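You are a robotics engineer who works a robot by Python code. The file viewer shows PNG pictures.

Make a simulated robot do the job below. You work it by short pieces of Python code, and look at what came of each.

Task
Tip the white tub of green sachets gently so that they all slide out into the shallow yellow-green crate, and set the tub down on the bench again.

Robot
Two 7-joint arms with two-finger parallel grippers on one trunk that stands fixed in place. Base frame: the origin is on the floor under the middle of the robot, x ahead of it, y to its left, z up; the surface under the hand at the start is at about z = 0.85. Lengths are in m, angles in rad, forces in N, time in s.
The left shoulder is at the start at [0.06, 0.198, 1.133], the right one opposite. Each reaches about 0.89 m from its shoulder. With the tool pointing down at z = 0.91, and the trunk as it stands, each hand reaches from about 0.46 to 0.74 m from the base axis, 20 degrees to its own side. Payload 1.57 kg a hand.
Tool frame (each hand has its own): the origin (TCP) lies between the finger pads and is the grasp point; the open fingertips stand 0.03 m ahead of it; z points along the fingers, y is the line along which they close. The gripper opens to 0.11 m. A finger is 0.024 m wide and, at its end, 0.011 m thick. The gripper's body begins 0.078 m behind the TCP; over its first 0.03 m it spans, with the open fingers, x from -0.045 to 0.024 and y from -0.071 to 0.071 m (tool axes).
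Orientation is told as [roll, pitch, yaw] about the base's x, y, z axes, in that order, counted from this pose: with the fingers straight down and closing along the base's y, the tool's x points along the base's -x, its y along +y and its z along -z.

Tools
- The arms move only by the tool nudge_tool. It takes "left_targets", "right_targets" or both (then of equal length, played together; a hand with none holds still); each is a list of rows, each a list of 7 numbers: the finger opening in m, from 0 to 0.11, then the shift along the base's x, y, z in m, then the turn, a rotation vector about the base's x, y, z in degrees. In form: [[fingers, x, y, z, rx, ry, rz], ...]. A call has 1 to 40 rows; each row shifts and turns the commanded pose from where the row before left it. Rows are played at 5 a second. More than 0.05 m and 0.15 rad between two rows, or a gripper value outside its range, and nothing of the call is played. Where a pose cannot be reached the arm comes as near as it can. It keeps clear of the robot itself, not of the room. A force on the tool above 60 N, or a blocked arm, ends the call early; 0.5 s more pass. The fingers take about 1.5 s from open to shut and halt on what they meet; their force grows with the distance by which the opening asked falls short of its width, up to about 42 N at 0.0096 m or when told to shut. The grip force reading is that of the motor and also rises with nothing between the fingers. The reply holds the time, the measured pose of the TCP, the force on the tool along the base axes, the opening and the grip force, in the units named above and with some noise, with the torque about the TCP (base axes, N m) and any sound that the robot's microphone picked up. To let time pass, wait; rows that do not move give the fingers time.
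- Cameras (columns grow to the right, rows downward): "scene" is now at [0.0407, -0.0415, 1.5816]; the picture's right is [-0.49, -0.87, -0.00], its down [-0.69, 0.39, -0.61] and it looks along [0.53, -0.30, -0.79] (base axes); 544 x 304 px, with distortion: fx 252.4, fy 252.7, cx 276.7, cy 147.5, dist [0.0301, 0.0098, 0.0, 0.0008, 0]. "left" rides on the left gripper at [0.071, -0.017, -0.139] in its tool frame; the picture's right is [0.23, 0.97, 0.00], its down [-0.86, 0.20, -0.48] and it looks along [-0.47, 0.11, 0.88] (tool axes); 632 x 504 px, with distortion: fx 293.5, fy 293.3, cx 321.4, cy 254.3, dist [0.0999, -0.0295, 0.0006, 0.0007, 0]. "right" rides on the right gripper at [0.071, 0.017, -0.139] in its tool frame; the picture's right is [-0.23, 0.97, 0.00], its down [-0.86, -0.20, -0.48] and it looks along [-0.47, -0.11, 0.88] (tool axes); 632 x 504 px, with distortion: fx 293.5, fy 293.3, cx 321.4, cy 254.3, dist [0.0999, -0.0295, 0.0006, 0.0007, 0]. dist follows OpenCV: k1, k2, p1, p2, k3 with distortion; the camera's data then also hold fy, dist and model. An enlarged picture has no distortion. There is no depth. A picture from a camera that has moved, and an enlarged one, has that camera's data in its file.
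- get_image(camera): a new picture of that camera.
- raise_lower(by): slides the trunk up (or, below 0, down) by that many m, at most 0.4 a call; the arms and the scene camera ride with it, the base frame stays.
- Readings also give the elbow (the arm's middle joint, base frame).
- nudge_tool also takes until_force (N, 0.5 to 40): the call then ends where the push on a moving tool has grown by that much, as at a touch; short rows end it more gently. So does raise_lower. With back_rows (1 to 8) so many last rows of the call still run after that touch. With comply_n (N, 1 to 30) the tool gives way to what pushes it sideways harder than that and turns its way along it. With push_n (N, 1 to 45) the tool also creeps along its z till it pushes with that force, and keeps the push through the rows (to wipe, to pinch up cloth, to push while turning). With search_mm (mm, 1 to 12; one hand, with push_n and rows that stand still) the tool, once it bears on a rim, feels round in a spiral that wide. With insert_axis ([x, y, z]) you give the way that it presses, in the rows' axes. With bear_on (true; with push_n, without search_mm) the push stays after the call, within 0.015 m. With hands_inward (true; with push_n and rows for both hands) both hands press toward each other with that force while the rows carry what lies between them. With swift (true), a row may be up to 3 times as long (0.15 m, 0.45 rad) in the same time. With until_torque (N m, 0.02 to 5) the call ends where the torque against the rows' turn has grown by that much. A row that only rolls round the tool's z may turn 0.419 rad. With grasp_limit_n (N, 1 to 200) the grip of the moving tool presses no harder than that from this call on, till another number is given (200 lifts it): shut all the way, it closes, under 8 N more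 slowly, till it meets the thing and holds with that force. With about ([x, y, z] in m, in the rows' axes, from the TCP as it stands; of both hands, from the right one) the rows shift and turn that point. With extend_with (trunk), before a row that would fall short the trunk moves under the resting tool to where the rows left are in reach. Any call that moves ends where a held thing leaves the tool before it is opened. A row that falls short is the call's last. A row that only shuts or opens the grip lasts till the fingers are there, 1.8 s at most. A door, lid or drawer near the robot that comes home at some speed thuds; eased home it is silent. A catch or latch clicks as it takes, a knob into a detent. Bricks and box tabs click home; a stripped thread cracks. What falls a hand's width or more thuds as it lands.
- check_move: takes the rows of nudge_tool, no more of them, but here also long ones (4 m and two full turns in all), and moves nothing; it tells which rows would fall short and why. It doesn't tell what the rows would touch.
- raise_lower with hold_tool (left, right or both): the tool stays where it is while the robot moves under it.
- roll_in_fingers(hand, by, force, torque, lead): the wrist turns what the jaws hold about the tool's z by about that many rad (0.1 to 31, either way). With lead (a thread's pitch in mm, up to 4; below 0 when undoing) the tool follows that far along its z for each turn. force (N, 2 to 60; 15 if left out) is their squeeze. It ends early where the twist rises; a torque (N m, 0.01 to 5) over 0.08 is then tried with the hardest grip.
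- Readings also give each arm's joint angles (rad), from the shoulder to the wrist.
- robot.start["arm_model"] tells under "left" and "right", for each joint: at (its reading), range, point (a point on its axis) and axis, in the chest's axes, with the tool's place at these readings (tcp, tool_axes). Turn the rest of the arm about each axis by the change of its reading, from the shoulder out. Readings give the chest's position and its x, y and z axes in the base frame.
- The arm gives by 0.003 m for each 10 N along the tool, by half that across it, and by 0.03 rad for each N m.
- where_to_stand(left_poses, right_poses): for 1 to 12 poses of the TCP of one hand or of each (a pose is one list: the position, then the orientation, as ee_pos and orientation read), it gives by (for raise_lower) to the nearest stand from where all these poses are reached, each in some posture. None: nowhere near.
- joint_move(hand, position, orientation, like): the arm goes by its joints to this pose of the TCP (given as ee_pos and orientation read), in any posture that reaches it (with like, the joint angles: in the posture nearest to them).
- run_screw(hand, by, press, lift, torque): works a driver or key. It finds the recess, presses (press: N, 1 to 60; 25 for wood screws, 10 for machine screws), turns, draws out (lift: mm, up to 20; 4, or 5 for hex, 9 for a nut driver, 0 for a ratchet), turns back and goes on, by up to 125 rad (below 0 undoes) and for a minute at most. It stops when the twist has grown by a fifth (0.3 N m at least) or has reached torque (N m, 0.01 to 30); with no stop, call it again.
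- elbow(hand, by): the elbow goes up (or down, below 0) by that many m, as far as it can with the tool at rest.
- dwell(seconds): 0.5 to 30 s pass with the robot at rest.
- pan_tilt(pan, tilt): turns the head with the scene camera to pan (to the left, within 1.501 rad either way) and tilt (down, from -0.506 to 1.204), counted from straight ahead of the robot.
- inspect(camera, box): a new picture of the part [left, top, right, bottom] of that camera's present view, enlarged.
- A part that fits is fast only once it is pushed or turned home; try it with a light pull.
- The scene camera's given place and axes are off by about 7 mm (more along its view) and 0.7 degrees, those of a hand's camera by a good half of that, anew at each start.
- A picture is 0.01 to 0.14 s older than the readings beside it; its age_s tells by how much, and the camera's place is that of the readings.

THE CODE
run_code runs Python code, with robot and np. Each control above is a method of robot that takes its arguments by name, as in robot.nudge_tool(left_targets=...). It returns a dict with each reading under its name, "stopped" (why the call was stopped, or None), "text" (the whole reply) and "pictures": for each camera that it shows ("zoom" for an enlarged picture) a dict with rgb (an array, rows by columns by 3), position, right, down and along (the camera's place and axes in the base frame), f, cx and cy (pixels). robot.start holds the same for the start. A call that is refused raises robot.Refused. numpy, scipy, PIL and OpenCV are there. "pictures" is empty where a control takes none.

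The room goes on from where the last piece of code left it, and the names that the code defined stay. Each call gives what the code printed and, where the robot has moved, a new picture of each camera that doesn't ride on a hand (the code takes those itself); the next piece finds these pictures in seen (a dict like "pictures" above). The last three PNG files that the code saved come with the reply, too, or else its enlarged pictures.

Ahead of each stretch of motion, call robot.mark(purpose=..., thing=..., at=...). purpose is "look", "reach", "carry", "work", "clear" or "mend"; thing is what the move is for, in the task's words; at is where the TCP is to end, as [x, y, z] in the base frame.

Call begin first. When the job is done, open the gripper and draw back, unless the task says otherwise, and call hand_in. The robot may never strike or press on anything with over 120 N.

Request:
begin()

```text
The code runs in /workdir/runs/start0.
time_s: 0.0
left_ee_pos: [0.3855, -0.0685, 1.1712]
left_orientation: [-0.001, -0.001, 0.0]
left_contact_force: [-0.3, 0.2, 0.1]
left_moment: [0.0, -0.01, -0.04]
left_width: 0.11
left_gripper_force: 0.0
left_joint angles: [-1.15, 0.421, -0.431, 1.583, -0.087, 1.41, 0.757]
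left_elbow: [0.1362, 0.1616, 1.4304]
right_ee_pos: [0.1868, -0.5788, 1.1697]
right_orientation: [0.002, 0.0, 0.0]
right_contact_force: [-0.1, -0.2, -0.6]
right_moment: [0.02, 0.04, 0.02]
right_width: 0.1099
right_gripper_force: 0.0
right_joint angles: [1.522, -0.253, 0.307, 1.662, -0.045, 1.393, -1.21]
right_elbow: [0.0698, -0.2607, 1.4393]
trunk travel left (down, up): [-0.581, 0.009]
chest position: [-0.0003, -0.0022, 1.134]
chest axes: [[1.0, 0.0002, -0.0007], [-0.0002, 1.0, 0.0013], [0.0007, -0.0013, 1.0]]
head pan, tilt: [-0.517, 0.909]
at 0 s; pictures: scene
```

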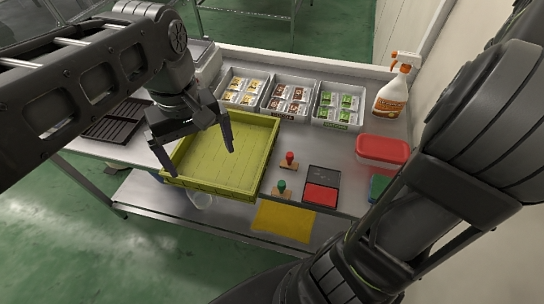

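```python
from PIL import Image
import cv2, json
print(robot.start.keys())
print(robot.start["arm_model"])
def save(p,name,scale=1):
    im=Image.fromarray(np.asarray(p['rgb']).astype(np.uint8))
    if scale!=1: im=im.resize((int(im.width*scale),int(im.height*scale)),Image.LANCZOS)
    im.save(name)
s0=robot.get_image(camera='scene')['pictures']['scene']
print({k:v for k,v in s0.items() if k!='rgb'})
z1=robot.inspect(camera='scene',box=[140,40,440,250])['pictures']['zoom']
print({k:v for k,v in z1.items() if k!='rgb'}, z1['rgb'].shape)
save(z1,'z1.png')
l0=robot.get_image(camera='left')['pictures']['left']; save(l0,'l0.png')
r0=robot.get_image(camera='right')['pictures']['right']; save(r0,'r0.png')
print({k:v for k,v in l0.items() if k!='rgb'})
print({k:v for k,v in r0.items() if k!='rgb'})
```

```text
dict_keys(['stopped', 'text', 'time_s', 'left_ee_pos', 'left_orientation', 'left_contact_force', 'left_moment', 'left_width', 'left_gripper_force', 'left_joint angles', 'left_elbow', 'right_ee_pos', 'right_orientation', 'right_contact_force', 'right_moment', 'right_width', 'right_gripper_force', 'right_joint angles', 'right_elbow', 'trunk travel left (down, up)', 'chest position', 'chest axes', 'head pan, tilt', 'pictures', 'arm_model'])
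{'left': {'at': [-1.15035, 0.4201, -0.43127, 1.58232, -0.08796, 1.4097, 0.75677], 'range': [[-2.25147, 2.25147], [-1.46608, 2.05949], [-2.56563, 2.56563], [0.03491, 2.56563], [-2.86234, 2.86234], [-1.41372, 1.41372], [-3.00197, 3.00197]], 'point': [[0.0593, 0.1447, -0.1505], [0.0592, 0.1998, 0.0], [0.0745, 0.1966, 0.0911], [0.1363, 0.1645, 0.2983], [0.2196, 0.0902, 0.317], [0.3832, -0.0641, 0.2812], [0.3834, -0.0643, 0.2112]], 'axis': [[-0.0006, 0.3441, 0.939], [0.913, 0.3833, -0.1398], [-0.1658, 0.0354, -0.9855], [0.6735, 0.734, -0.0869], [-0.7184, 0.6777, 0.1569], [0.6862, 0.7274, -0.0002], [-0.0024, 0.0025, 1.0]], 'slides': [False, False, False, False, False, False, False], 'tcp': [0.3838, -0.0648, 0.0382], 'tool_axes': [[-1.0, -0.0005, -0.0024], [-0.0005, 1.0, -0.0025], [0.0024, -0.0025, -1.0]]}, 'right': {'at': [1.5214, -0.25342, 0.30735, 1.66173, -0.04555, 1.39347, -1.21039], 'range': [[-2.25147, 2.25147], [-1.46608, 2.05949], [-2.56563, 2.56563], [0.03491, 2.56563], [-2.86234, 2.86234], [-1.41372, 1.41372], [-3.00197, 3.00197]], 'point': [[0.0593, -0.1422, -0.1501], [0.0592, -0.197, 0.0005], [0.058, -0.2058, 0.0925], [0.0678, -0.2601, 0.304], [0.1057, -0.3653, 0.3208], [0.1848, -0.5752, 0.2809], [0.1849, -0.5753, 0.2109]], 'axis': [[0.0006, 0.3417, -0.9398], [0.9988, 0.0464, 0.0175], [-0.013, -0.0954, 0.9954], [0.9375, 0.345, 0.0454], [0.3475, -0.9212, -0.1749], [0.9357, 0.3528, 0.0006], [0.0011, -0.0012, -1.0]], 'slides': [False, False, False, False, False, False, False], 'tcp': [0.1851, -0.5755, 0.0379], 'tool_axes': [[-1.0, -0.0001, -0.0011], [-0.0001, 1.0, -0.0012], [0.0011, -0.0012, -1.0]]}}
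{'position': array([ 0.0407, -0.0415,  1.5816]), 'right': array([-4.934e-01, -8.698e-01, -8.000e-04]), 'down': array([-0.6867,  0.39  , -0.6134]), 'along': array([ 0.5339, -0.3021, -0.7898]), 'f': 252.4, 'cx': 276.7, 'cy': 147.5, 'fy': 252.7, 'dist': array([0.0301, 0.0098, 0.    , 0.0008, 0.    ]), 'model': 'radial', 'age_s': 0.026}
{'position': array([ 0.0407, -0.0415,  1.5816]), 'right': array([-4.934e-01, -8.698e-01, -8.000e-04]), 'down': array([-0.6867,  0.39  , -0.6134]), 'along': array([ 0.5339, -0.3021, -0.7898]), 'f': 371.8, 'cx': 253.3, 'cy': 157.1, 'age_s': 0.026} (307, 544, 3)
{'position': array([ 0.314 , -0.0837,  1.3101]), 'right': array([-0.2284,  0.9736, -0.0012]), 'down': array([0.8547, 0.201 , 0.4787]), 'along': array([ 0.4663,  0.1083, -0.878 ]), 'f': 293.5, 'cx': 321.4, 'cy': 254.3, 'fy': 293.3, 'dist': array([ 0.0999, -0.0295,  0.0006,  0.0007,  0.    ]), 'model': 'radial', 'age_s': 0.033}
{'position': array([ 0.1168, -0.5616,  1.3073]), 'right': array([0.2265, 0.974 , 0.0011]), 'down': array([ 0.8555, -0.1995,  0.4777]), 'along': array([ 0.4656, -0.1073, -0.8785]), 'f': 293.5, 'cx': 321.4, 'cy': 254.3, 'fy': 293.3, 'dist': array([ 0.0999, -0.0295,  0.0006,  0.0007,  0.    ]), 'model': 'radial', 'age_s': 0.033}
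at 0 s; pictures: z1.png, l0.png, r0.png
```

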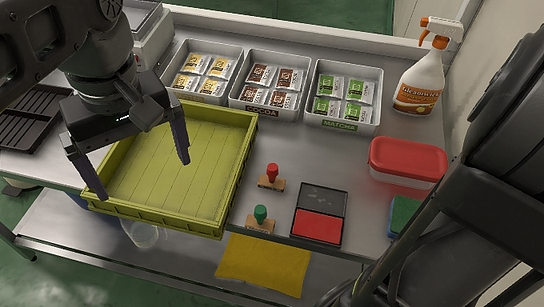

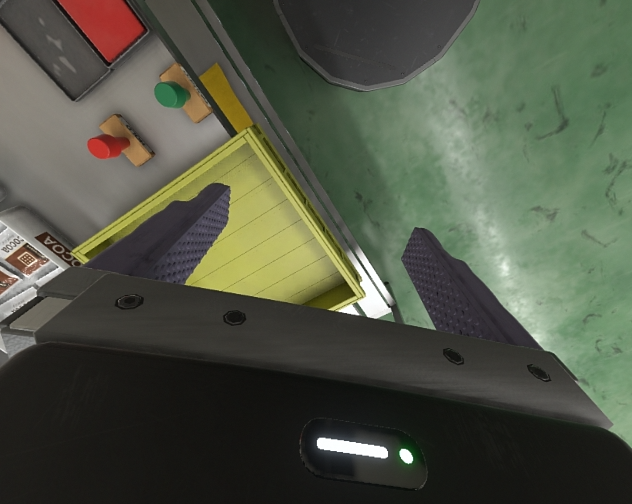

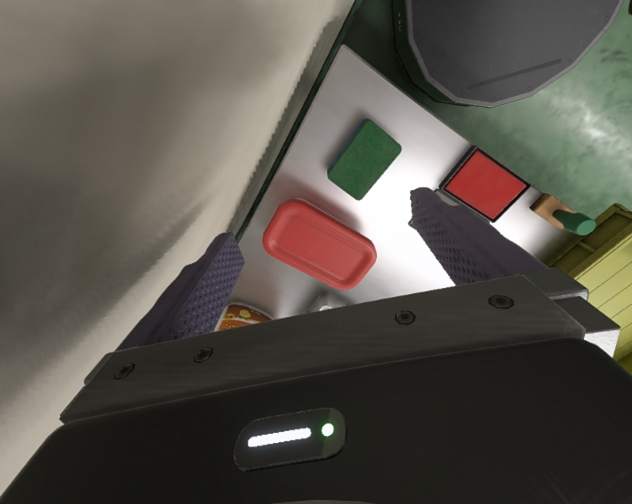

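```python
z2=robot.inspect(camera='scene',box=[295,68,385,140])['pictures']['zoom']
print({k:v for k,v in z2.items() if k!='rgb'}, z2['rgb'].shape); save(z2,'z2.png',2)
z3=robot.inspect(camera='scene',box=[150,95,300,215])['pictures']['zoom']
print({k:v for k,v in z3.items() if k!='rgb'}, z3['rgb'].shape); save(z3,'z3.png',2)
save(s0,'s0.png',2.5)
```

```text
{'position': array([ 0.0407, -0.0415,  1.5816]), 'right': array([-4.934e-01, -8.698e-01, -8.000e-04]), 'down': array([-0.6867,  0.39  , -0.6134]), 'along': array([ 0.5339, -0.3021, -0.7898]), 'f': 1081.3, 'cx': 2.5, 'cy': 339.0, 'age_s': 0.026} (307, 544, 3)
{'position': array([ 0.0407, -0.0415,  1.5816]), 'right': array([-4.934e-01, -8.698e-01, -8.000e-04]), 'down': array([-0.6867,  0.39  , -0.6134]), 'along': array([ 0.5339, -0.3021, -0.7898]), 'f': 648.2, 'cx': 403.6, 'cy': 134.4, 'age_s': 0.026} (307, 544, 3)
at 0 s; pictures: z2.png, z3.png, s0.png
```

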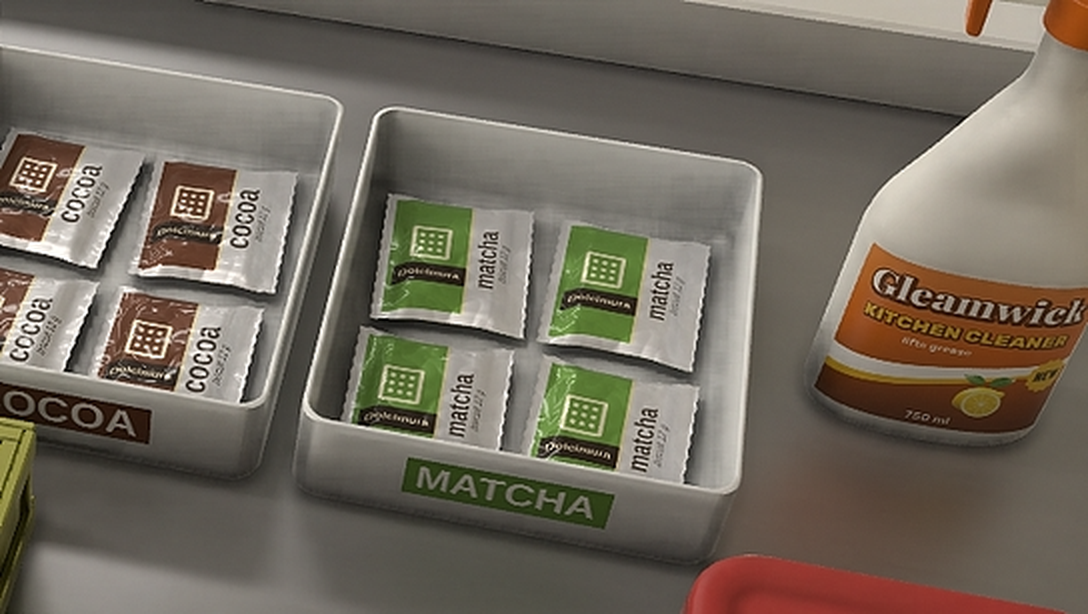

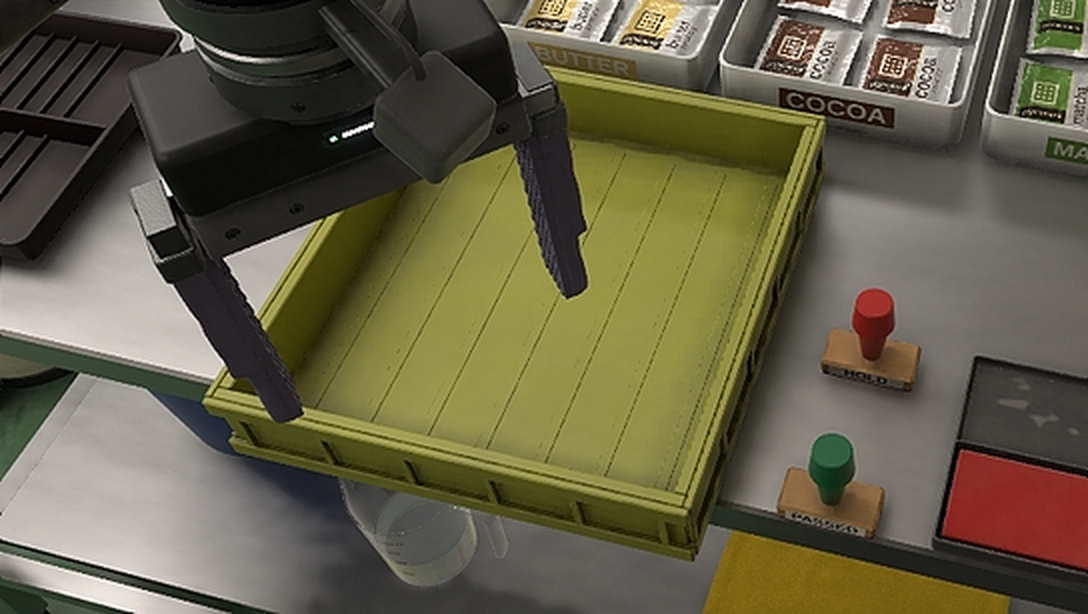

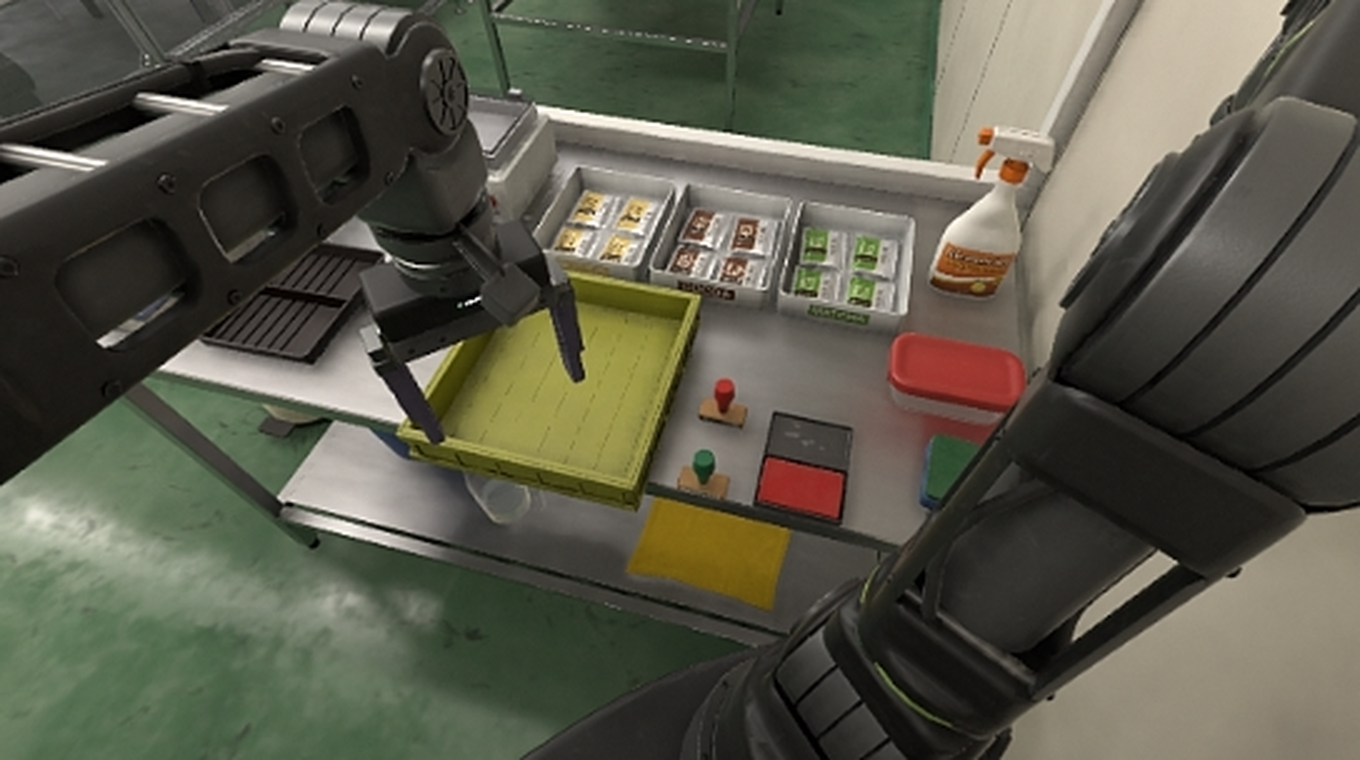

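```python
np.set_printoptions(precision=4,suppress=True)
def ray(p,u,v):
    fx=p['f']; fy=p.get('fy',fx)
    if 'dist' in p and p['dist'] is not None:
        K=np.array([[fx,0,p['cx']],[0,fy,p['cy']],[0,0,1]])
        x,y=cv2.undistortPoints(np.array([[[u,v]]],float),K,np.array(p['dist'],float))[0,0]
    else:
        x=(u-p['cx'])/fx; y=(v-p['cy'])/fy
    d=np.array(p['along'])+x*np.array(p['right'])+y*np.array(p['down'])
    return np.array(p['position'],float), d/np.linalg.norm(d)
def onz(p,u,v,z):
    o,d=ray(p,u,v); return o+d*(z-o[2])/d[2]
def tri(*obs):
    A=np.zeros((3,3)); b=np.zeros(3); R=[]
    for p,u,v in obs:
        o,d=ray(p,u,v); M=np.eye(3)-np.outer(d,d); A+=M; b+=M@o; R.append((o,M))
    X=np.linalg.solve(A,b)
    return X,[round(float(np.linalg.norm(M@(X-o))),4) for o,M in R]
def proj(p,X):
    X=np.atleast_2d(X)-np.array(p['position'])
    c=np.stack([X@np.array(p['right']),X@np.array(p['down']),X@np.array(p['along'])],1)
    fx=p['f']; fy=p.get('fy',fx)
    K=np.array([[fx,0,p['cx']],[0,fy,p['cy']],[0,0,1]])
    d=np.array(p['dist'],float) if 'dist' in p else np.zeros(5)
    return cv2.projectPoints(c,np.zeros(3),np.zeros(3),K,d)[0][:,0]
def h(u,v,s=2): return ((u+0.5)/s-0.5,(v+0.5)/s-0.5)
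# stamp tops
print('red stamp top',tri((z3,*h(875,302)),(l0,99,147)))
print('green stamp top',tri((z3,*h(832,448)),(l0,166,94),(r0,584,227)))
print('crate near right rim',tri((z3,*h(692,513)),(l0,252,126)))
print('crate near left rim',tri((z3,*h(204,402)),(l0,364,294)))
print('crate far right rim',tri((z3,*h(826,118)),(l0,71,251)))
print('ink pad far left',tri((z3,*h(975,356)),(l0,73,101)))
print('ink near right', tri((s0,*h(842,521,2.5)),(r0,474,146)))
for z in (0.9,0.91,0.92):
    print(z,[onz(z2,*h(*q),z) for q in [(378,103),(767,165),(738,497),(298,415)]])
print('bottom',[onz(z2,*h(*q),0.85) for q in [(296,490),(715,567)]])
print('crate',[onz(z3,*h(*q),0.91) for q in [(692,513),(204,402),(826,118)]])
save(l0,'l0.png',2); save(r0,'r0.png',2)
```

```text
red stamp top (array([ 0.4254, -0.3069,  0.9547]), [0.003, 0.003])
green stamp top (array([ 0.3636, -0.2487,  0.9185]), [0.0072, 0.006, 0.0022])
crate near right rim (array([ 0.3688, -0.1543,  0.9208]), [0.0024, 0.0024])
crate near left rim (array([0.634 , 0.0785, 0.8444]), [0.0059, 0.0059])
crate far right rim (array([ 0.5663, -0.353 ,  0.9615]), [0.0012, 0.0012])
ink pad far left (array([ 0.3976, -0.369 ,  0.8892]), [0.0043, 0.0043])
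ink near right (array([ 0.2371, -0.3643,  0.8514]), [0.0012, 0.0012])
0.9 [array([ 0.7277, -0.6459,  0.9   ]), array([ 0.5941, -0.7829,  0.9   ]), array([ 0.4324, -0.6224,  0.9   ]), array([ 0.5657, -0.4868,  0.9   ])]
0.91 [array([ 0.7176, -0.637 ,  0.91  ]), array([ 0.586, -0.772,  0.91 ]), array([ 0.4266, -0.6139,  0.91  ]), array([ 0.558 , -0.4803,  0.91  ])]
0.92 [array([ 0.7075, -0.6281,  0.92  ]), array([ 0.5779, -0.7612,  0.92  ]), array([ 0.4209, -0.6053,  0.92  ]), array([ 0.5503, -0.4738,  0.92  ])]
bottom [array([ 0.5647, -0.4915,  0.85  ]), array([ 0.4337, -0.6276,  0.85  ])]
crate [array([ 0.3738, -0.1537,  0.91  ]), array([0.5871, 0.0711, 0.91  ]), array([ 0.6084, -0.378 ,  0.91  ])]
at 0 s; pictures: l0.png, r0.png
```

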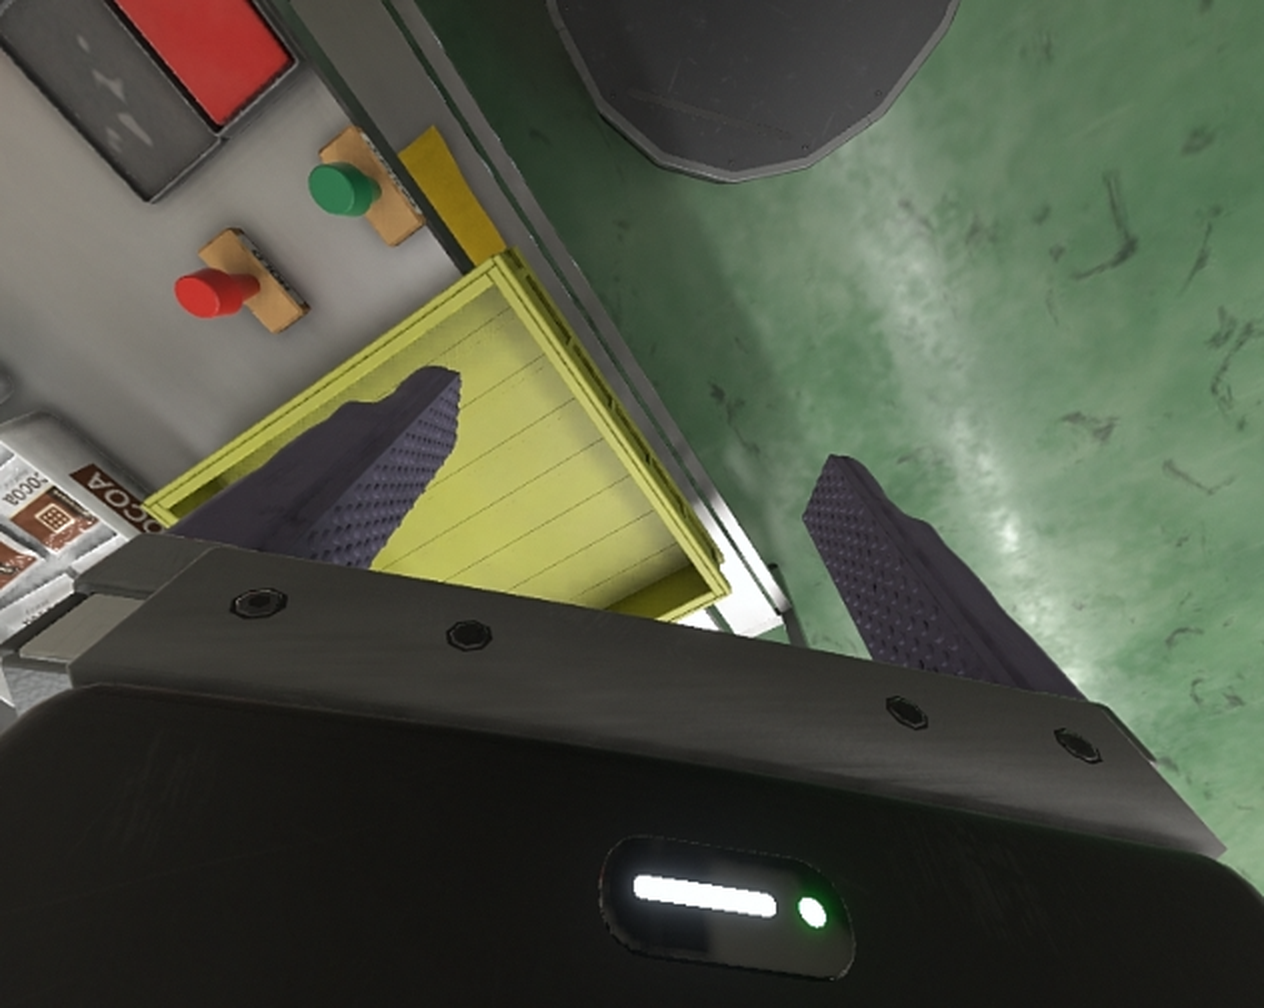

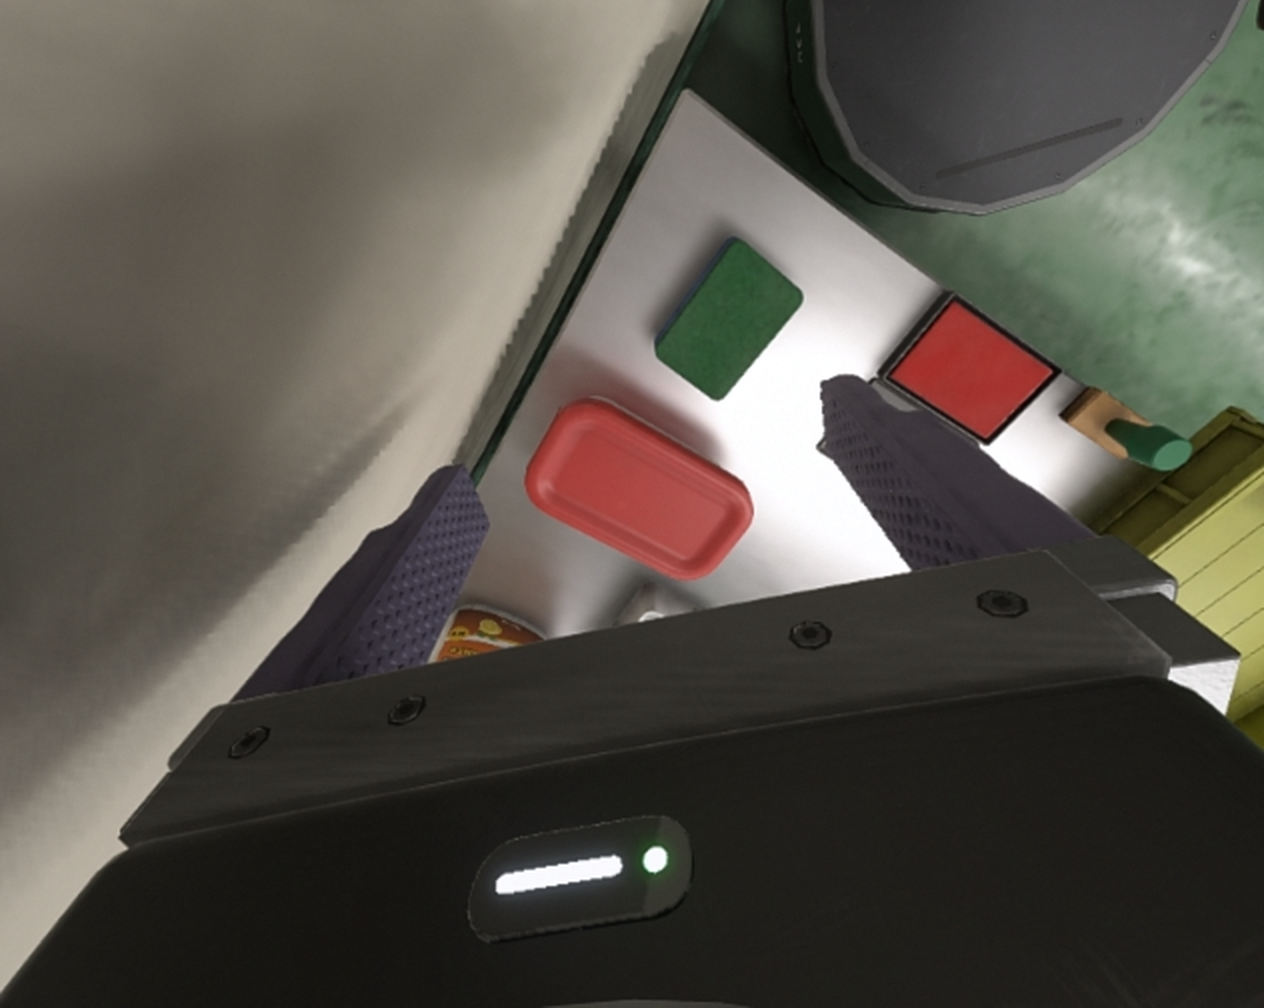

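```python
ang=np.radians(-44.3)
FA=np.array([np.cos(ang),np.sin(ang),0]); LB=np.array([-np.sin(ang),np.cos(ang),0]); UP=np.array([0,0,1.])
RB=np.stack([FA,LB,UP],1)
tb=lambda X: RB.T@np.array(X)
fb=lambda X: RB@np.array(X)
print('tub rim',[tb(onz(z2,*h(*q),0.905)) for q in [(378,103),(767,165),(738,497),(298,415)]])
print('cocoa right rim',[tb(onz(z2,*h(*q),0.905)) for q in [(347,99),(265,410)]])
print('crate',[tb(onz(z3,*h(*q),0.91)) for q in [(692,513),(204,402),(826,118)]])
print('crate bottom',[tb(onz(z3,*h(*q),0.85)) for q in [(695,562),(232,450)]])
print('bench right edge',[tb(onz(r0,*h(*q),0.85)) for q in [(688,90),(480,485)]])
print('bench front edge',[tb(onz(r0,*h(*q),0.85)) for q in [(688,90),(940,287)]],[tb(onz(z3,*h(*q),0.85)) for q in [(0,332),(720,503),(930,553)]])
print('bottle base',[tb(onz(z2,*h(*q),0.85)) for q in [(806,400),(930,440),(1030,440)]])
print('red lid',tri((s0,*h(957,371,2.5)),(r0,*h(640,488))), tb(tri((s0,*h(957,371,2.5)),(r0,*h(640,488)))[0]))
print('ink red corners',tri((s0,*h(838,516,2.5)),(r0,*h(957,299))),tri((z3,*h(941,538)),(r0,*h(1054,370)),(l0,*h(292,61))),tri((z3,*h(960,449)),(r0,*h(986,437)),(l0,*h(220,123))))
print('green stamp',tri((z3,*h(832,448)),(l0,*h(332,189)),(r0,*h(1171,455))))
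print('red stamp',tb(onz(z3,*h(875,302),0.92)),'green',tb(onz(z3,*h(832,448),0.92)))
for k in ['left_ee_pos','right_ee_pos','left_elbow','right_elbow']: print(k,tb(robot.start[k]))
z4=robot.inspect(camera='scene',box=[330,20,480,200])['pictures']['zoom']; save(z4,'z4.png',2)
z5=robot.inspect(camera='scene',box=[0,0,260,200])['pictures']['zoom']; save(z5,'z5.png',2)
z6=robot.inspect(camera='right',box=[200,250,380,350])['pictures']['zoom']; save(z6,'z6.png',1.5)
```

```text
tub rim [array([0.9652, 0.0456, 0.905 ]), array([ 0.9653, -0.1443,  0.905 ]), array([ 0.7391, -0.1424,  0.905 ]), array([0.7398, 0.0463, 0.905 ])]
cocoa right rim [array([0.9644, 0.0611, 0.905 ]), array([0.7392, 0.0608, 0.905 ])]
crate [array([0.3748, 0.1511, 0.91  ]), array([0.3706, 0.4609, 0.91  ]), array([0.6994, 0.1543, 0.91  ])]
crate bottom [array([0.3722, 0.1528, 0.85  ]), array([0.3706, 0.4655, 0.85  ])]
bench right edge [array([ 0.4205, -0.321 ,  0.85  ]), array([ 0.7409, -0.3236,  0.85  ])]
bench front edge [array([ 0.4205, -0.321 ,  0.85  ]), array([ 0.4234, -0.1033,  0.85  ])] [array([0.4134, 0.6683, 0.85  ]), array([0.4142, 0.1498, 0.85  ]), array([0.4143, 0.0158, 0.85  ])]
bottle base [array([ 0.8664, -0.1818,  0.85  ]), array([ 0.8541, -0.2389,  0.85  ]), array([ 0.866 , -0.2842,  0.85  ])]
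red lid (array([ 0.3175, -0.61  ,  0.9012]), [0.0038, 0.0038]) [ 0.6533 -0.2148  0.9012]
ink red corners (array([ 0.2421, -0.3612,  0.8578]), [0.002, 0.002]) (array([ 0.308 , -0.2926,  0.8613]), [0.0068, 0.0016, 0.0058]) (array([ 0.3514, -0.3364,  0.8624]), [0.0072, 0.0022, 0.0058])
green stamp (array([ 0.3634, -0.2483,  0.9198]), [0.0071, 0.0059, 0.002])
red stamp [0.5404 0.082  0.92  ] green [0.4308 0.0826 0.92  ]
left_ee_pos [0.3237 0.2202 1.1712]
right_ee_pos [ 0.5379 -0.2838  1.1697]
left_elbow [-0.0154  0.2108  1.4304]
right_elbow [ 0.232  -0.1378  1.4393]
at 0 s; pictures: z4.png, z5.png, z6.png
```

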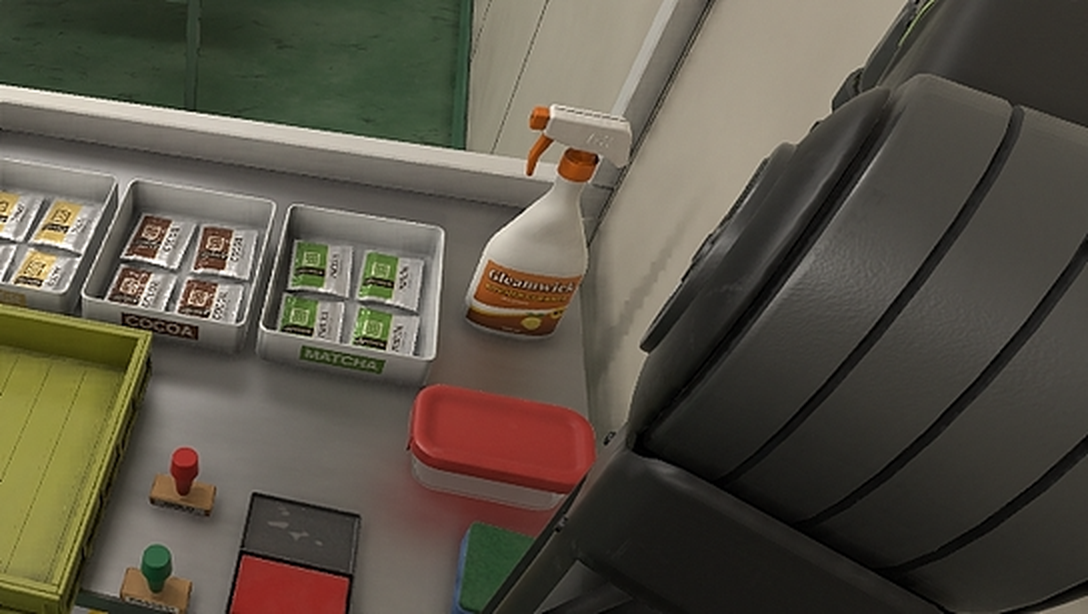

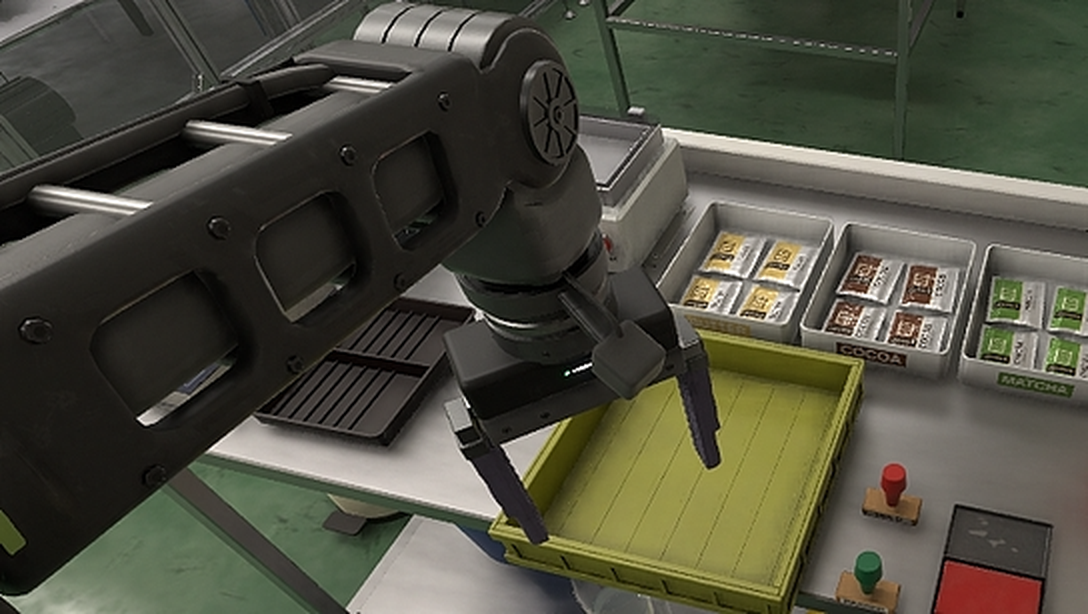

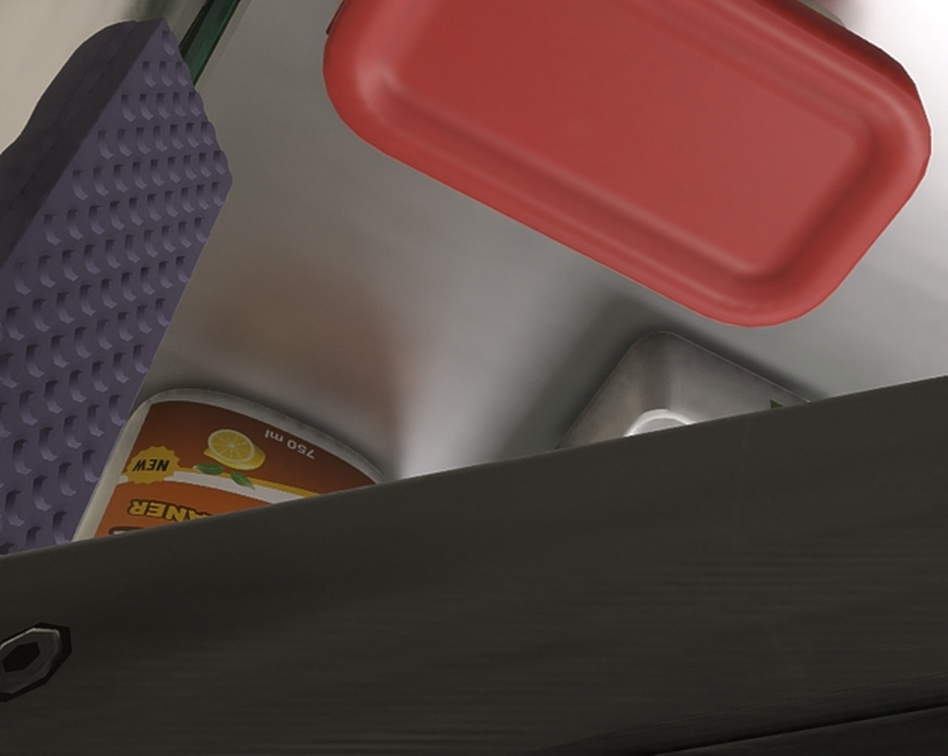

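```python
from scipy.spatial.transform import Rotation as Rot, Slerp
from scipy.optimize import least_squares
for z in (0,0.1):
    print('wall',[tb(onz(r0,*h(*q),z)) for q in [(712,5),(560,300)]],[tb(onz(z4,*h(*q),z)) for q in [(470,10),(466,145)]])
AM=robot.start['arm_model']; CH=np.array(robot.start['chest position'])
def rod(a,t):
    K=np.array([[0,-a[2],a[1]],[a[2],0,-a[0]],[-a[1],a[0],0]])
    return np.eye(3)+np.sin(t)*K+(1-np.cos(t))*K@K
MOD={s:dict(at=np.array(AM[s]['at']),P=np.array(AM[s]['point']),A=np.array(AM[s]['axis'])/np.linalg.norm(AM[s]['axis'],axis=1)[:,None],rng=np.array(AM[s]['range']),tcp=np.array(AM[s]['tcp']),R=np.array(AM[s]['tool_axes']).T) for s in AM}
def fk(q,s='right',dz=0):
    m=MOD[s]; R=np.eye(3); t=np.zeros(3); pts=[]
    for i in range(7):
        pts.append(R@m['P'][i]+t)
        Ri=rod(m['A'][i],q[i]-m['at'][i]); ti=m['P'][i]-Ri@m['P'][i]
        t=R@ti+t; R=R@Ri
    off=CH+np.array([0,0,dz])
    return R@m['tcp']+t+off, R@m['R'], np.array(pts)+off
R0=np.diag([-1.,1,-1])
def ori2R(o): return Rot.from_euler('xyz',o).as_matrix()@R0
def R2ori(R): return Rot.from_matrix(R@R0.T).as_euler('xyz')
def ik(p,R,q0,s='right',dz=0,w=0.02):
    m=MOD[s]; lo,hi=m['rng'].T
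    def f(q):
        P,Q,_=fk(q,s,dz)
        mar=np.minimum(q-lo,hi-q)
        return np.r_[(P-p)*10,Rot.from_matrix(Q@R.T).as_rotvec()*2,w*(q-q0),0.05*np.maximum(0,0.2-mar)]
    r=least_squares(f,np.clip(q0,lo+1e-3,hi-1e-3),bounds=(lo,hi),max_nfev=30,xtol=1e-4,ftol=1e-4)
    P,Q,pts=fk(r.x,s,dz)
    return r.x,np.linalg.norm(P-p),np.linalg.norm(Rot.from_matrix(Q@R.T).as_rotvec()),pts
qR=np.array(robot.start['right_joint angles']); qL=np.array(robot.start['left_joint angles'])
print(fk(qR)[0], tb(fk(qR)[2].T).T)
Rx=lambda d: rod([1,0,0],np.radians(d)); Ry=lambda d: rod([0,1,0],np.radians(d)); Rz=lambda d: rod([0,0,1],np.radians(d))
# tub frame: origin bottom centre, x forward(a), y left(b)
TL,TW,TH=0.226,0.189,0.055
tubc=np.array([0.852,-0.048,0.85])
def grasp_near(tilt,off,flip):
    # tilt>0: hand body leans to the left
    R=Rx(-tilt)@Rz(90 if flip else -90)@R0
    return np.array([-TL/2+0.002,off,TH-0.012]),R
import time
t0=time.time()
for tilt in (-40,-20,0,20,30,40):
  for flip in (0,1):
    g,Rg=grasp_near(tilt,0,flip)
    p=fb(tubc+g); R=RB@Rg
    q=qR.copy(); p0,Ra,_=fk(q); sl=Slerp([0,1],Rot.from_matrix([Ra,R]))
    for s in np.linspace(0,1,8): q,ep,er,pts=ik(p0+(p-p0)*s,sl(s).as_matrix(),q)
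    print(tilt,flip,q.round(2),round(ep,4),round(er,3),'cam side',Rg[:,0].round(2),'elbow',tb(pts[3]).round(2))
print(time.time()-t0)
```

```text
wall [array([ 0.2051, -0.3493,  0.    ]), array([ 0.7459, -0.3597,  0.    ])] [array([ 3.4841, -0.3625,  0.    ]), array([ 2.6035, -0.3758,  0.    ])]
wall [array([ 0.2258, -0.3471,  0.1   ]), array([ 0.7253, -0.3567,  0.1   ])] [array([ 3.2675, -0.3397,  0.1   ]), array([ 2.4426, -0.3521,  0.1   ])]
[ 0.1846 -0.5778  1.1716] [[ 0.1431 -0.0621  0.9839]
 [ 0.1813 -0.1014  1.1345]
 [ 0.1866 -0.1086  1.2265]
 [ 0.2316 -0.1407  1.438 ]
 [ 0.3322 -0.1896  1.4547]
 [ 0.5353 -0.2847  1.4146]
 [ 0.5354 -0.2847  1.3446]]
-40 0 [1.11 0.77 0.27 1.2  0.33 1.07 1.19] 0.0 0.0 cam side [-0.    0.77  0.64] elbow [ 0.45 -0.21  1.25]
-40 1 [ 1.25  0.81  0.52  1.2   0.12  1.04 -1.84] 0.0 0.0 cam side [-0.   -0.77 -0.64] elbow [ 0.44 -0.23  1.23]
-20 0 [ 0.97  0.69  0.26  1.27 -0.08  0.96  1.56] 0.0 0.0 cam side [-0.    0.94  0.34] elbow [ 0.45 -0.18  1.28]
-20 1 [ 1.12  0.73  0.52  1.27 -0.29  0.98 -1.47] 0.0 0.0 cam side [-0.   -0.94 -0.34] elbow [ 0.44 -0.2   1.26]
0 0 [ 0.84  0.71  0.3   1.26 -0.56  1.05  1.97] 0.0 0.0 cam side [-0.  1.  0.] elbow [ 0.45 -0.15  1.28]
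0 1 [ 0.95  0.75  0.5   1.26 -0.71  1.09 -1.1 ] 0.0 0.0 cam side [-0. -1.  0.] elbow [ 0.45 -0.17  1.27]
20 0 [ 0.71  0.83  0.35  1.17 -0.95  1.29  2.25] 0.0 0.0 cam side [-0.    0.94 -0.34] elbow [ 0.47 -0.11  1.25]
20 1 [ 0.71  0.83  0.34  1.17 -0.95  1.29 -0.89] 0.0 0.0 cam side [-0.   -0.94  0.34] elbow [ 0.47 -0.11  1.25]
30 0 [ 0.58  0.91  0.22  1.09 -1.01  1.39  2.3 ] 0.0 0.0 cam side [-0.    0.87 -0.5 ] elbow [ 0.47 -0.08  1.24]
30 1 [ 0.52  0.9   0.11  1.09 -0.92  1.35 -0.87] 0.0 0.0 cam side [-0.   -0.87  0.5 ] elbow [ 0.47 -0.07  1.24]
40 0 [ 2.25 -1.47  1.61  2.06  0.64  0.56  1.53] 0.1328 0.483 cam side [-0.    0.77 -0.64] elbow [0.21 0.19 1.24]
40 1 [ 0.36  1.01 -0.13  0.99 -0.86  1.41 -0.87] 0.0 0.0 cam side [-0.   -0.77  0.64] elbow [ 0.47 -0.02  1.23]
1.384850263595581
at 0 s; pictures: none, as the robot has not moved
```

```python
def grasp_right(tilt,off,flip):
    # tilt>0: hand body leans back to the robot
    R=Ry(-tilt)@Rz(180 if flip else 0)@R0
    return np.array([off,-TW/2+0.002,TH-0.012]),R
LIP={'left':(np.array([0,TW/2,TH]),np.array([0,1.,0])),'right':(np.array([0,-TW/2,TH]),np.array([0,-1.,0])),'far':(np.array([TL/2,0,TH]),np.array([1.,0,0])),'near':(np.array([-TL/2,0,TH]),np.array([-1.,0,0]))}
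cratec=np.array([0.536,0.308,0.85])
def tubpose(wall,yaw,t,zl=0.92,back=0.06):
    lip,d=LIP[wall]; ax=np.cross(UP,d)
    R=Rz(yaw)@rod(ax,np.radians(t))
    L=cratec-Rz(yaw)@d*back*min(1,(t-45)/35); L[2]=zl+max(0,TH*np.cos(np.radians(t)))
    return L-R@lip,R
SPH=[((x,y,z),0.005) for x in(-0.045,0.024) for y in(-0.065,0.065) for z in(-0.078,-0.125)]+[((0,0,-0.16),0.042),((0,0,-0.2),0.042),((0,0,-0.243),0.05),((0.075,0.017,-0.145),0.028)]
SP=np.array([s[0] for s in SPH]); SR=np.array([s[1] for s in SPH])
lo,hi=MOD['right']['rng'].T
res=[]
t0=time.time()
G=[('near',t,o) for t,o in[(-45,-0.04),(-30,-0.04),(0,0),(20,0.04),(30,0.04)]]+[('right',t,-0.06) for t in (0,25,45)]
for gname,gt,go in G:
    g,Rg=(grasp_near if gname=='near' else grasp_right)(gt,go,0)
    qg=qR.copy(); p=fb(tubc+g); R=RB@Rg
    p0,Ra,_=fk(qg); sl=Slerp([0,1],Rot.from_matrix([Ra,R]))
    for s in np.linspace(0,1,8): qg,ep,er,pts=ik(p0+(p-p0)*s,sl(s).as_matrix(),qg)
    for wall in LIP:
        if wall==gname: continue
        for yaw in range(-60,181,20):
            poses=[]
            for t in (30,55,80,105,130):
                c,Rt=tubpose(wall,yaw,t); poses.append((fb(c+Rt@g),RB@Rt@Rg))
            low=min(((P+SP@Q.T)[:,2]-SR).min() for P,Q in poses)
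            if low<0.90: continue
            sh=fk(qR)[2][1]
            ok=True; worst=0
            for P,Q in poses:
                W=P-0.243*Q[:,2]; D=np.linalg.norm(W-sh)
                if D>0.635 or D<0.22: ok=False;break
                al=np.arccos((0.337**2+D*D-0.31**2)/(2*0.337*D))
                be=np.arccos(Q[:,2]@(W-sh)/D)
                worst=max(worst,abs(be-al))
            if not ok or worst>1.35: continue
            q=qg.copy(); Q_=[]; E=0
            sl=Slerp([0,1],Rot.from_matrix([R,poses[0][1]]))
            seq=[(p+(poses[0][0]-p)*s+UP*0.06*(1-s),sl(s).as_matrix()) for s in (0,.33,.66)]+poses
            for P,Q in seq:
                q,ep,er,pts=ik(P,Q,q); Q_.append(q); E=max(E,ep+er*0.1)
                if E>0.02: break
            Q_=np.array(Q_); mar=np.minimum(Q_-lo,hi-Q_).min(0)
            print(gname,gt,'pour',wall,'yaw',yaw,'low %.3f worst %.2f err %.3f'%(low,worst,E),'mar',mar.round(2),'travel',np.abs(np.diff(Q_,axis=0)).sum().round(1))
print(time.time()-t0)
```

```text
near -45 pour left yaw 60 low 0.941 worst 1.32 err 0.000 mar [0.92 0.86 1.88 0.65 1.67 0.   0.5 ] travel 9.4
near -45 pour far yaw -60 low 0.939 worst 0.50 err 0.000 mar [0.45 0.   1.01 0.17 1.74 0.19 0.29] travel 15.6
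near -45 pour far yaw -40 low 0.939 worst 0.63 err 0.000 mar [0.72 0.67 1.02 0.26 1.7  0.19 0.5 ] travel 11.8
near -45 pour far yaw -20 low 0.939 worst 1.10 err 0.000 mar [0.92 0.97 1.67 0.24 1.72 0.08 0.19] travel 10.1
near -30 pour left yaw 60 low 0.904 worst 1.24 err 0.000 mar [1.01 0.55 1.71 0.65 1.57 0.   0.5 ] travel 9.7
near -30 pour left yaw 80 low 0.904 worst 1.25 err 0.000 mar [1.17 0.83 1.92 0.39 1.12 0.   0.06] travel 10.5
near -30 pour far yaw -60 low 0.914 worst 0.60 err 0.000 mar [0.98 1.14 1.42 0.36 0.72 0.   0.  ] travel 18.9
near -30 pour far yaw -40 low 0.914 worst 1.02 err 0.000 mar [1.14 1.01 1.84 0.46 1.34 0.   0.  ] travel 14.9
near 20 pour far yaw 140 low 0.903 worst 1.23 err 0.000 mar [0.91 0.14 1.43 0.67 1.31 0.   0.8 ] travel 11.4
near 20 pour far yaw 160 low 0.903 worst 0.81 err 0.000 mar [0.87 0.38 1.65 0.48 0.77 0.   0.8 ] travel 13.4
near 20 pour far yaw 180 low 0.903 worst 0.60 err 0.000 mar [0.86 0.34 1.65 0.26 0.37 0.   0.8 ] travel 17.1
near 30 pour right yaw 20 low 0.939 worst 1.24 err 0.000 mar [0.86 0.94 1.48 0.41 2.06 0.   0.39] travel 11.8
near 30 pour right yaw 40 low 0.939 worst 1.29 err 0.000 mar [1.18 1.08 1.86 0.66 2.13 0.   0.68] travel 9.2
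near 30 pour far yaw 140 low 0.914 worst 0.98 err 0.000 mar [0.91 0.37 1.62 0.5  1.06 0.   0.85] travel 11.5
near 30 pour far yaw 160 low 0.914 worst 0.57 err 0.000 mar [0.86 0.47 1.69 0.33 0.6  0.   0.85] travel 15.2
near 30 pour far yaw 180 low 0.914 worst 0.54 err 0.000 mar [0.84 0.3  1.59 0.17 0.16 0.   0.85] travel 21.4
right 25 pour far yaw -60 low 0.947 worst 1.23 err 0.000 mar [0.9  0.91 1.46 0.61 2.09 0.21 0.49] travel 13.4
right 45 pour left yaw 20 low 0.911 worst 1.29 err 0.000 mar [0.97 0.21 1.47 0.19 0.58 0.   0.07] travel 12.9
right 45 pour left yaw 40 low 0.911 worst 0.82 err 0.000 mar [0.92 0.48 1.72 0.2  1.09 0.   0.63] travel 10.8
right 45 pour left yaw 60 low 0.911 worst 0.39 err 0.000 mar [0.89 0.51 1.73 0.17 1.47 0.   1.06] travel 9.5
right 45 pour left yaw 80 low 0.911 worst 0.84 err 0.000 mar [0.88 0.22 1.47 0.09 1.73 0.   1.1 ] travel 14.6
right 45 pour left yaw 100 low 0.911 worst 0.47 err 0.000 mar [1.12 1.02 1.87 0.19 0.66 0.   0.21] travel 17.5
right 45 pour left yaw 120 low 0.911 worst 0.90 err 0.000 mar [1.22 1.2  2.06 0.44 0.52 0.   0.8 ] travel 16.3
4.256503343582153
at 0 s; pictures: none, as the robot has not moved
```

```python
print('sachets',[tb(onz(z2,*h(*q),0.86)).round(3) for q in [(388,194),(535,210),(526,341),(370,318),(368,326),(514,347),(560,220),(712,242),(692,371),(538,342),(542,355),(700,386)]])
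def rows_from(poses,start,grip):
    rows=[]; p,R=start
    for i,(P,Q) in enumerate(poses):
        gi=grip[i] if hasattr(grip,'__len__') else grip
        rows.append([float(gi),*map(float,P-p),*map(float,np.degrees(Rot.from_matrix(Q@R.T).as_rotvec()))]); p,R=P,Q
    return rows
def pose_of(r,s='right'): return np.array(r[s+'_ee_pos']),ori2R(r[s+'_orientation'])
GT=-38
g,Rg=grasp_near(GT,-0.02,1); g[2]=TH-0.003
def tcp_of(c,Rt): return fb(c+Rt@g),RB@Rt@Rg
def lippose(L,yaw,t):
    R=Rz(yaw)@Rx(-t); return np.array(L)-R@LIP['left'][0],R
def test(yawend):
    T=[(tubc+UP*0.08,np.eye(3)),(tubc,np.eye(3)),(tubc+UP*0.085,np.eye(3)),(np.array([0.72,0.14,0.94]),Rz(28)),(np.array([0.57,0.30,0.935]),Rz(50))]
    T+=[lippose((0.51,0.33,0.98),65,20),lippose((0.54,0.32,0.965),80,40),lippose((0.57,0.308,0.935),90,60),lippose((0.60,0.308,0.90),90,80),lippose((0.60,0.308,0.885),90,95),lippose((0.605,0.308,0.89),(90+yawend)/2,110),lippose((0.61,0.308,0.905),yawend,130),lippose((0.61,0.308,0.95),yawend,140)]
    poses=[tcp_of(*t) for t in T]
    rows=rows_from(poses,pose_of(robot.start),0.04)
    lrows=[[0.11,0.03,0.30,-0.0,0,0,0]]+[[0.11,0,0,0,0,0,0]]*(len(rows)-1)
    r=robot.check_move(right_targets=rows,left_targets=lrows)
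    print(r['text'])
    q=qR.copy()
    for P,Q in poses:
        q,ep,er,pts=ik(P,Q,q); print(tb(P).round(3),q.round(2),round(ep,4),round(er,3),'elbow',tb(pts[3]).round(2),'low %.3f'%((P+SP@Q.T)[:,2]-SR).min())
test(90)
```

```text
sachets [array([0.953, 0.032, 0.86 ]), array([ 0.96 , -0.042,  0.86 ]), array([ 0.862, -0.048,  0.86 ]), array([0.859, 0.027, 0.86 ]), array([0.853, 0.027, 0.86 ]), array([ 0.856, -0.043,  0.86 ]), array([ 0.955, -0.055,  0.86 ]), array([ 0.957, -0.13 ,  0.86 ]), array([ 0.861, -0.126,  0.86 ]), array([ 0.863, -0.053,  0.86 ]), array([ 0.854, -0.056,  0.86 ]), array([ 0.852, -0.131,  0.86 ])]
every row is in reach
[ 0.741 -0.068  0.982] [ 1.27  0.65  0.57  1.19  0.11  1.18 -1.75] 0.0 0.0 elbow [ 0.42 -0.23  1.28] low 1.022
[ 0.741 -0.068  0.902] [ 1.27  0.79  0.54  1.19  0.08  1.07 -1.82] 0.0 0.0 elbow [ 0.44 -0.24  1.24] low 0.942
[ 0.741 -0.068  0.987] [ 1.27  0.65  0.57  1.19  0.11  1.19 -1.74] 0.0 0.0 elbow [ 0.42 -0.23  1.28] low 1.027
[0.631 0.07  0.992] [ 1.11  0.57  0.67  1.48 -0.    1.19 -1.85] 0.0 0.0 elbow [ 0.42 -0.2   1.31] low 1.032
[0.514 0.202 0.987] [ 0.82  0.63  0.72  1.63 -0.12  1.14 -1.78] 0.0 0.0 elbow [ 0.44 -0.14  1.31] low 1.027
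[0.562 0.183 1.016] [ 0.6   0.59  0.61  1.46 -0.4   1.31 -1.84] 0.0 0.0 elbow [ 0.42 -0.1   1.33] low 1.078
[0.609 0.195 1.036] [ 0.41  0.57  0.52  1.42 -0.68  1.28 -1.94] 0.0 0.0 elbow [ 0.41 -0.07  1.34] low 1.108
[0.63  0.197 1.033] [ 0.36  0.46  0.48  1.69 -1.02  1.02 -1.81] 0.0 0.0 elbow [ 0.39 -0.08  1.37] low 1.083
[0.623 0.197 1.012] [ 0.27  0.44  0.42  1.98 -1.59  0.97 -1.23] 0.0 0.0 elbow [ 0.38 -0.08  1.37] low 1.035
[0.593 0.197 0.999] [ 0.18  0.52  0.39  2.17 -1.96  1.21 -0.8 ] 0.0 0.0 elbow [ 0.38 -0.05  1.36] low 0.999
[0.569 0.197 0.999] [-0.19  0.65  0.05  2.25 -2.07  1.41 -0.47] 0.0 0.0 elbow [0.36 0.02 1.36] low 0.975
[0.539 0.197 0.995] [-0.84  1.09 -0.54  2.22 -1.85  1.41 -0.04] 0.0 0.0 elbow [0.22 0.15 1.31] low 0.936
[0.524 0.197 1.026] [-1.11  1.3  -0.73  2.21 -1.66  1.33  0.03] 0.0 0.0 elbow [0.14 0.17 1.28] low 0.925
at 0 s; pictures: scene
```

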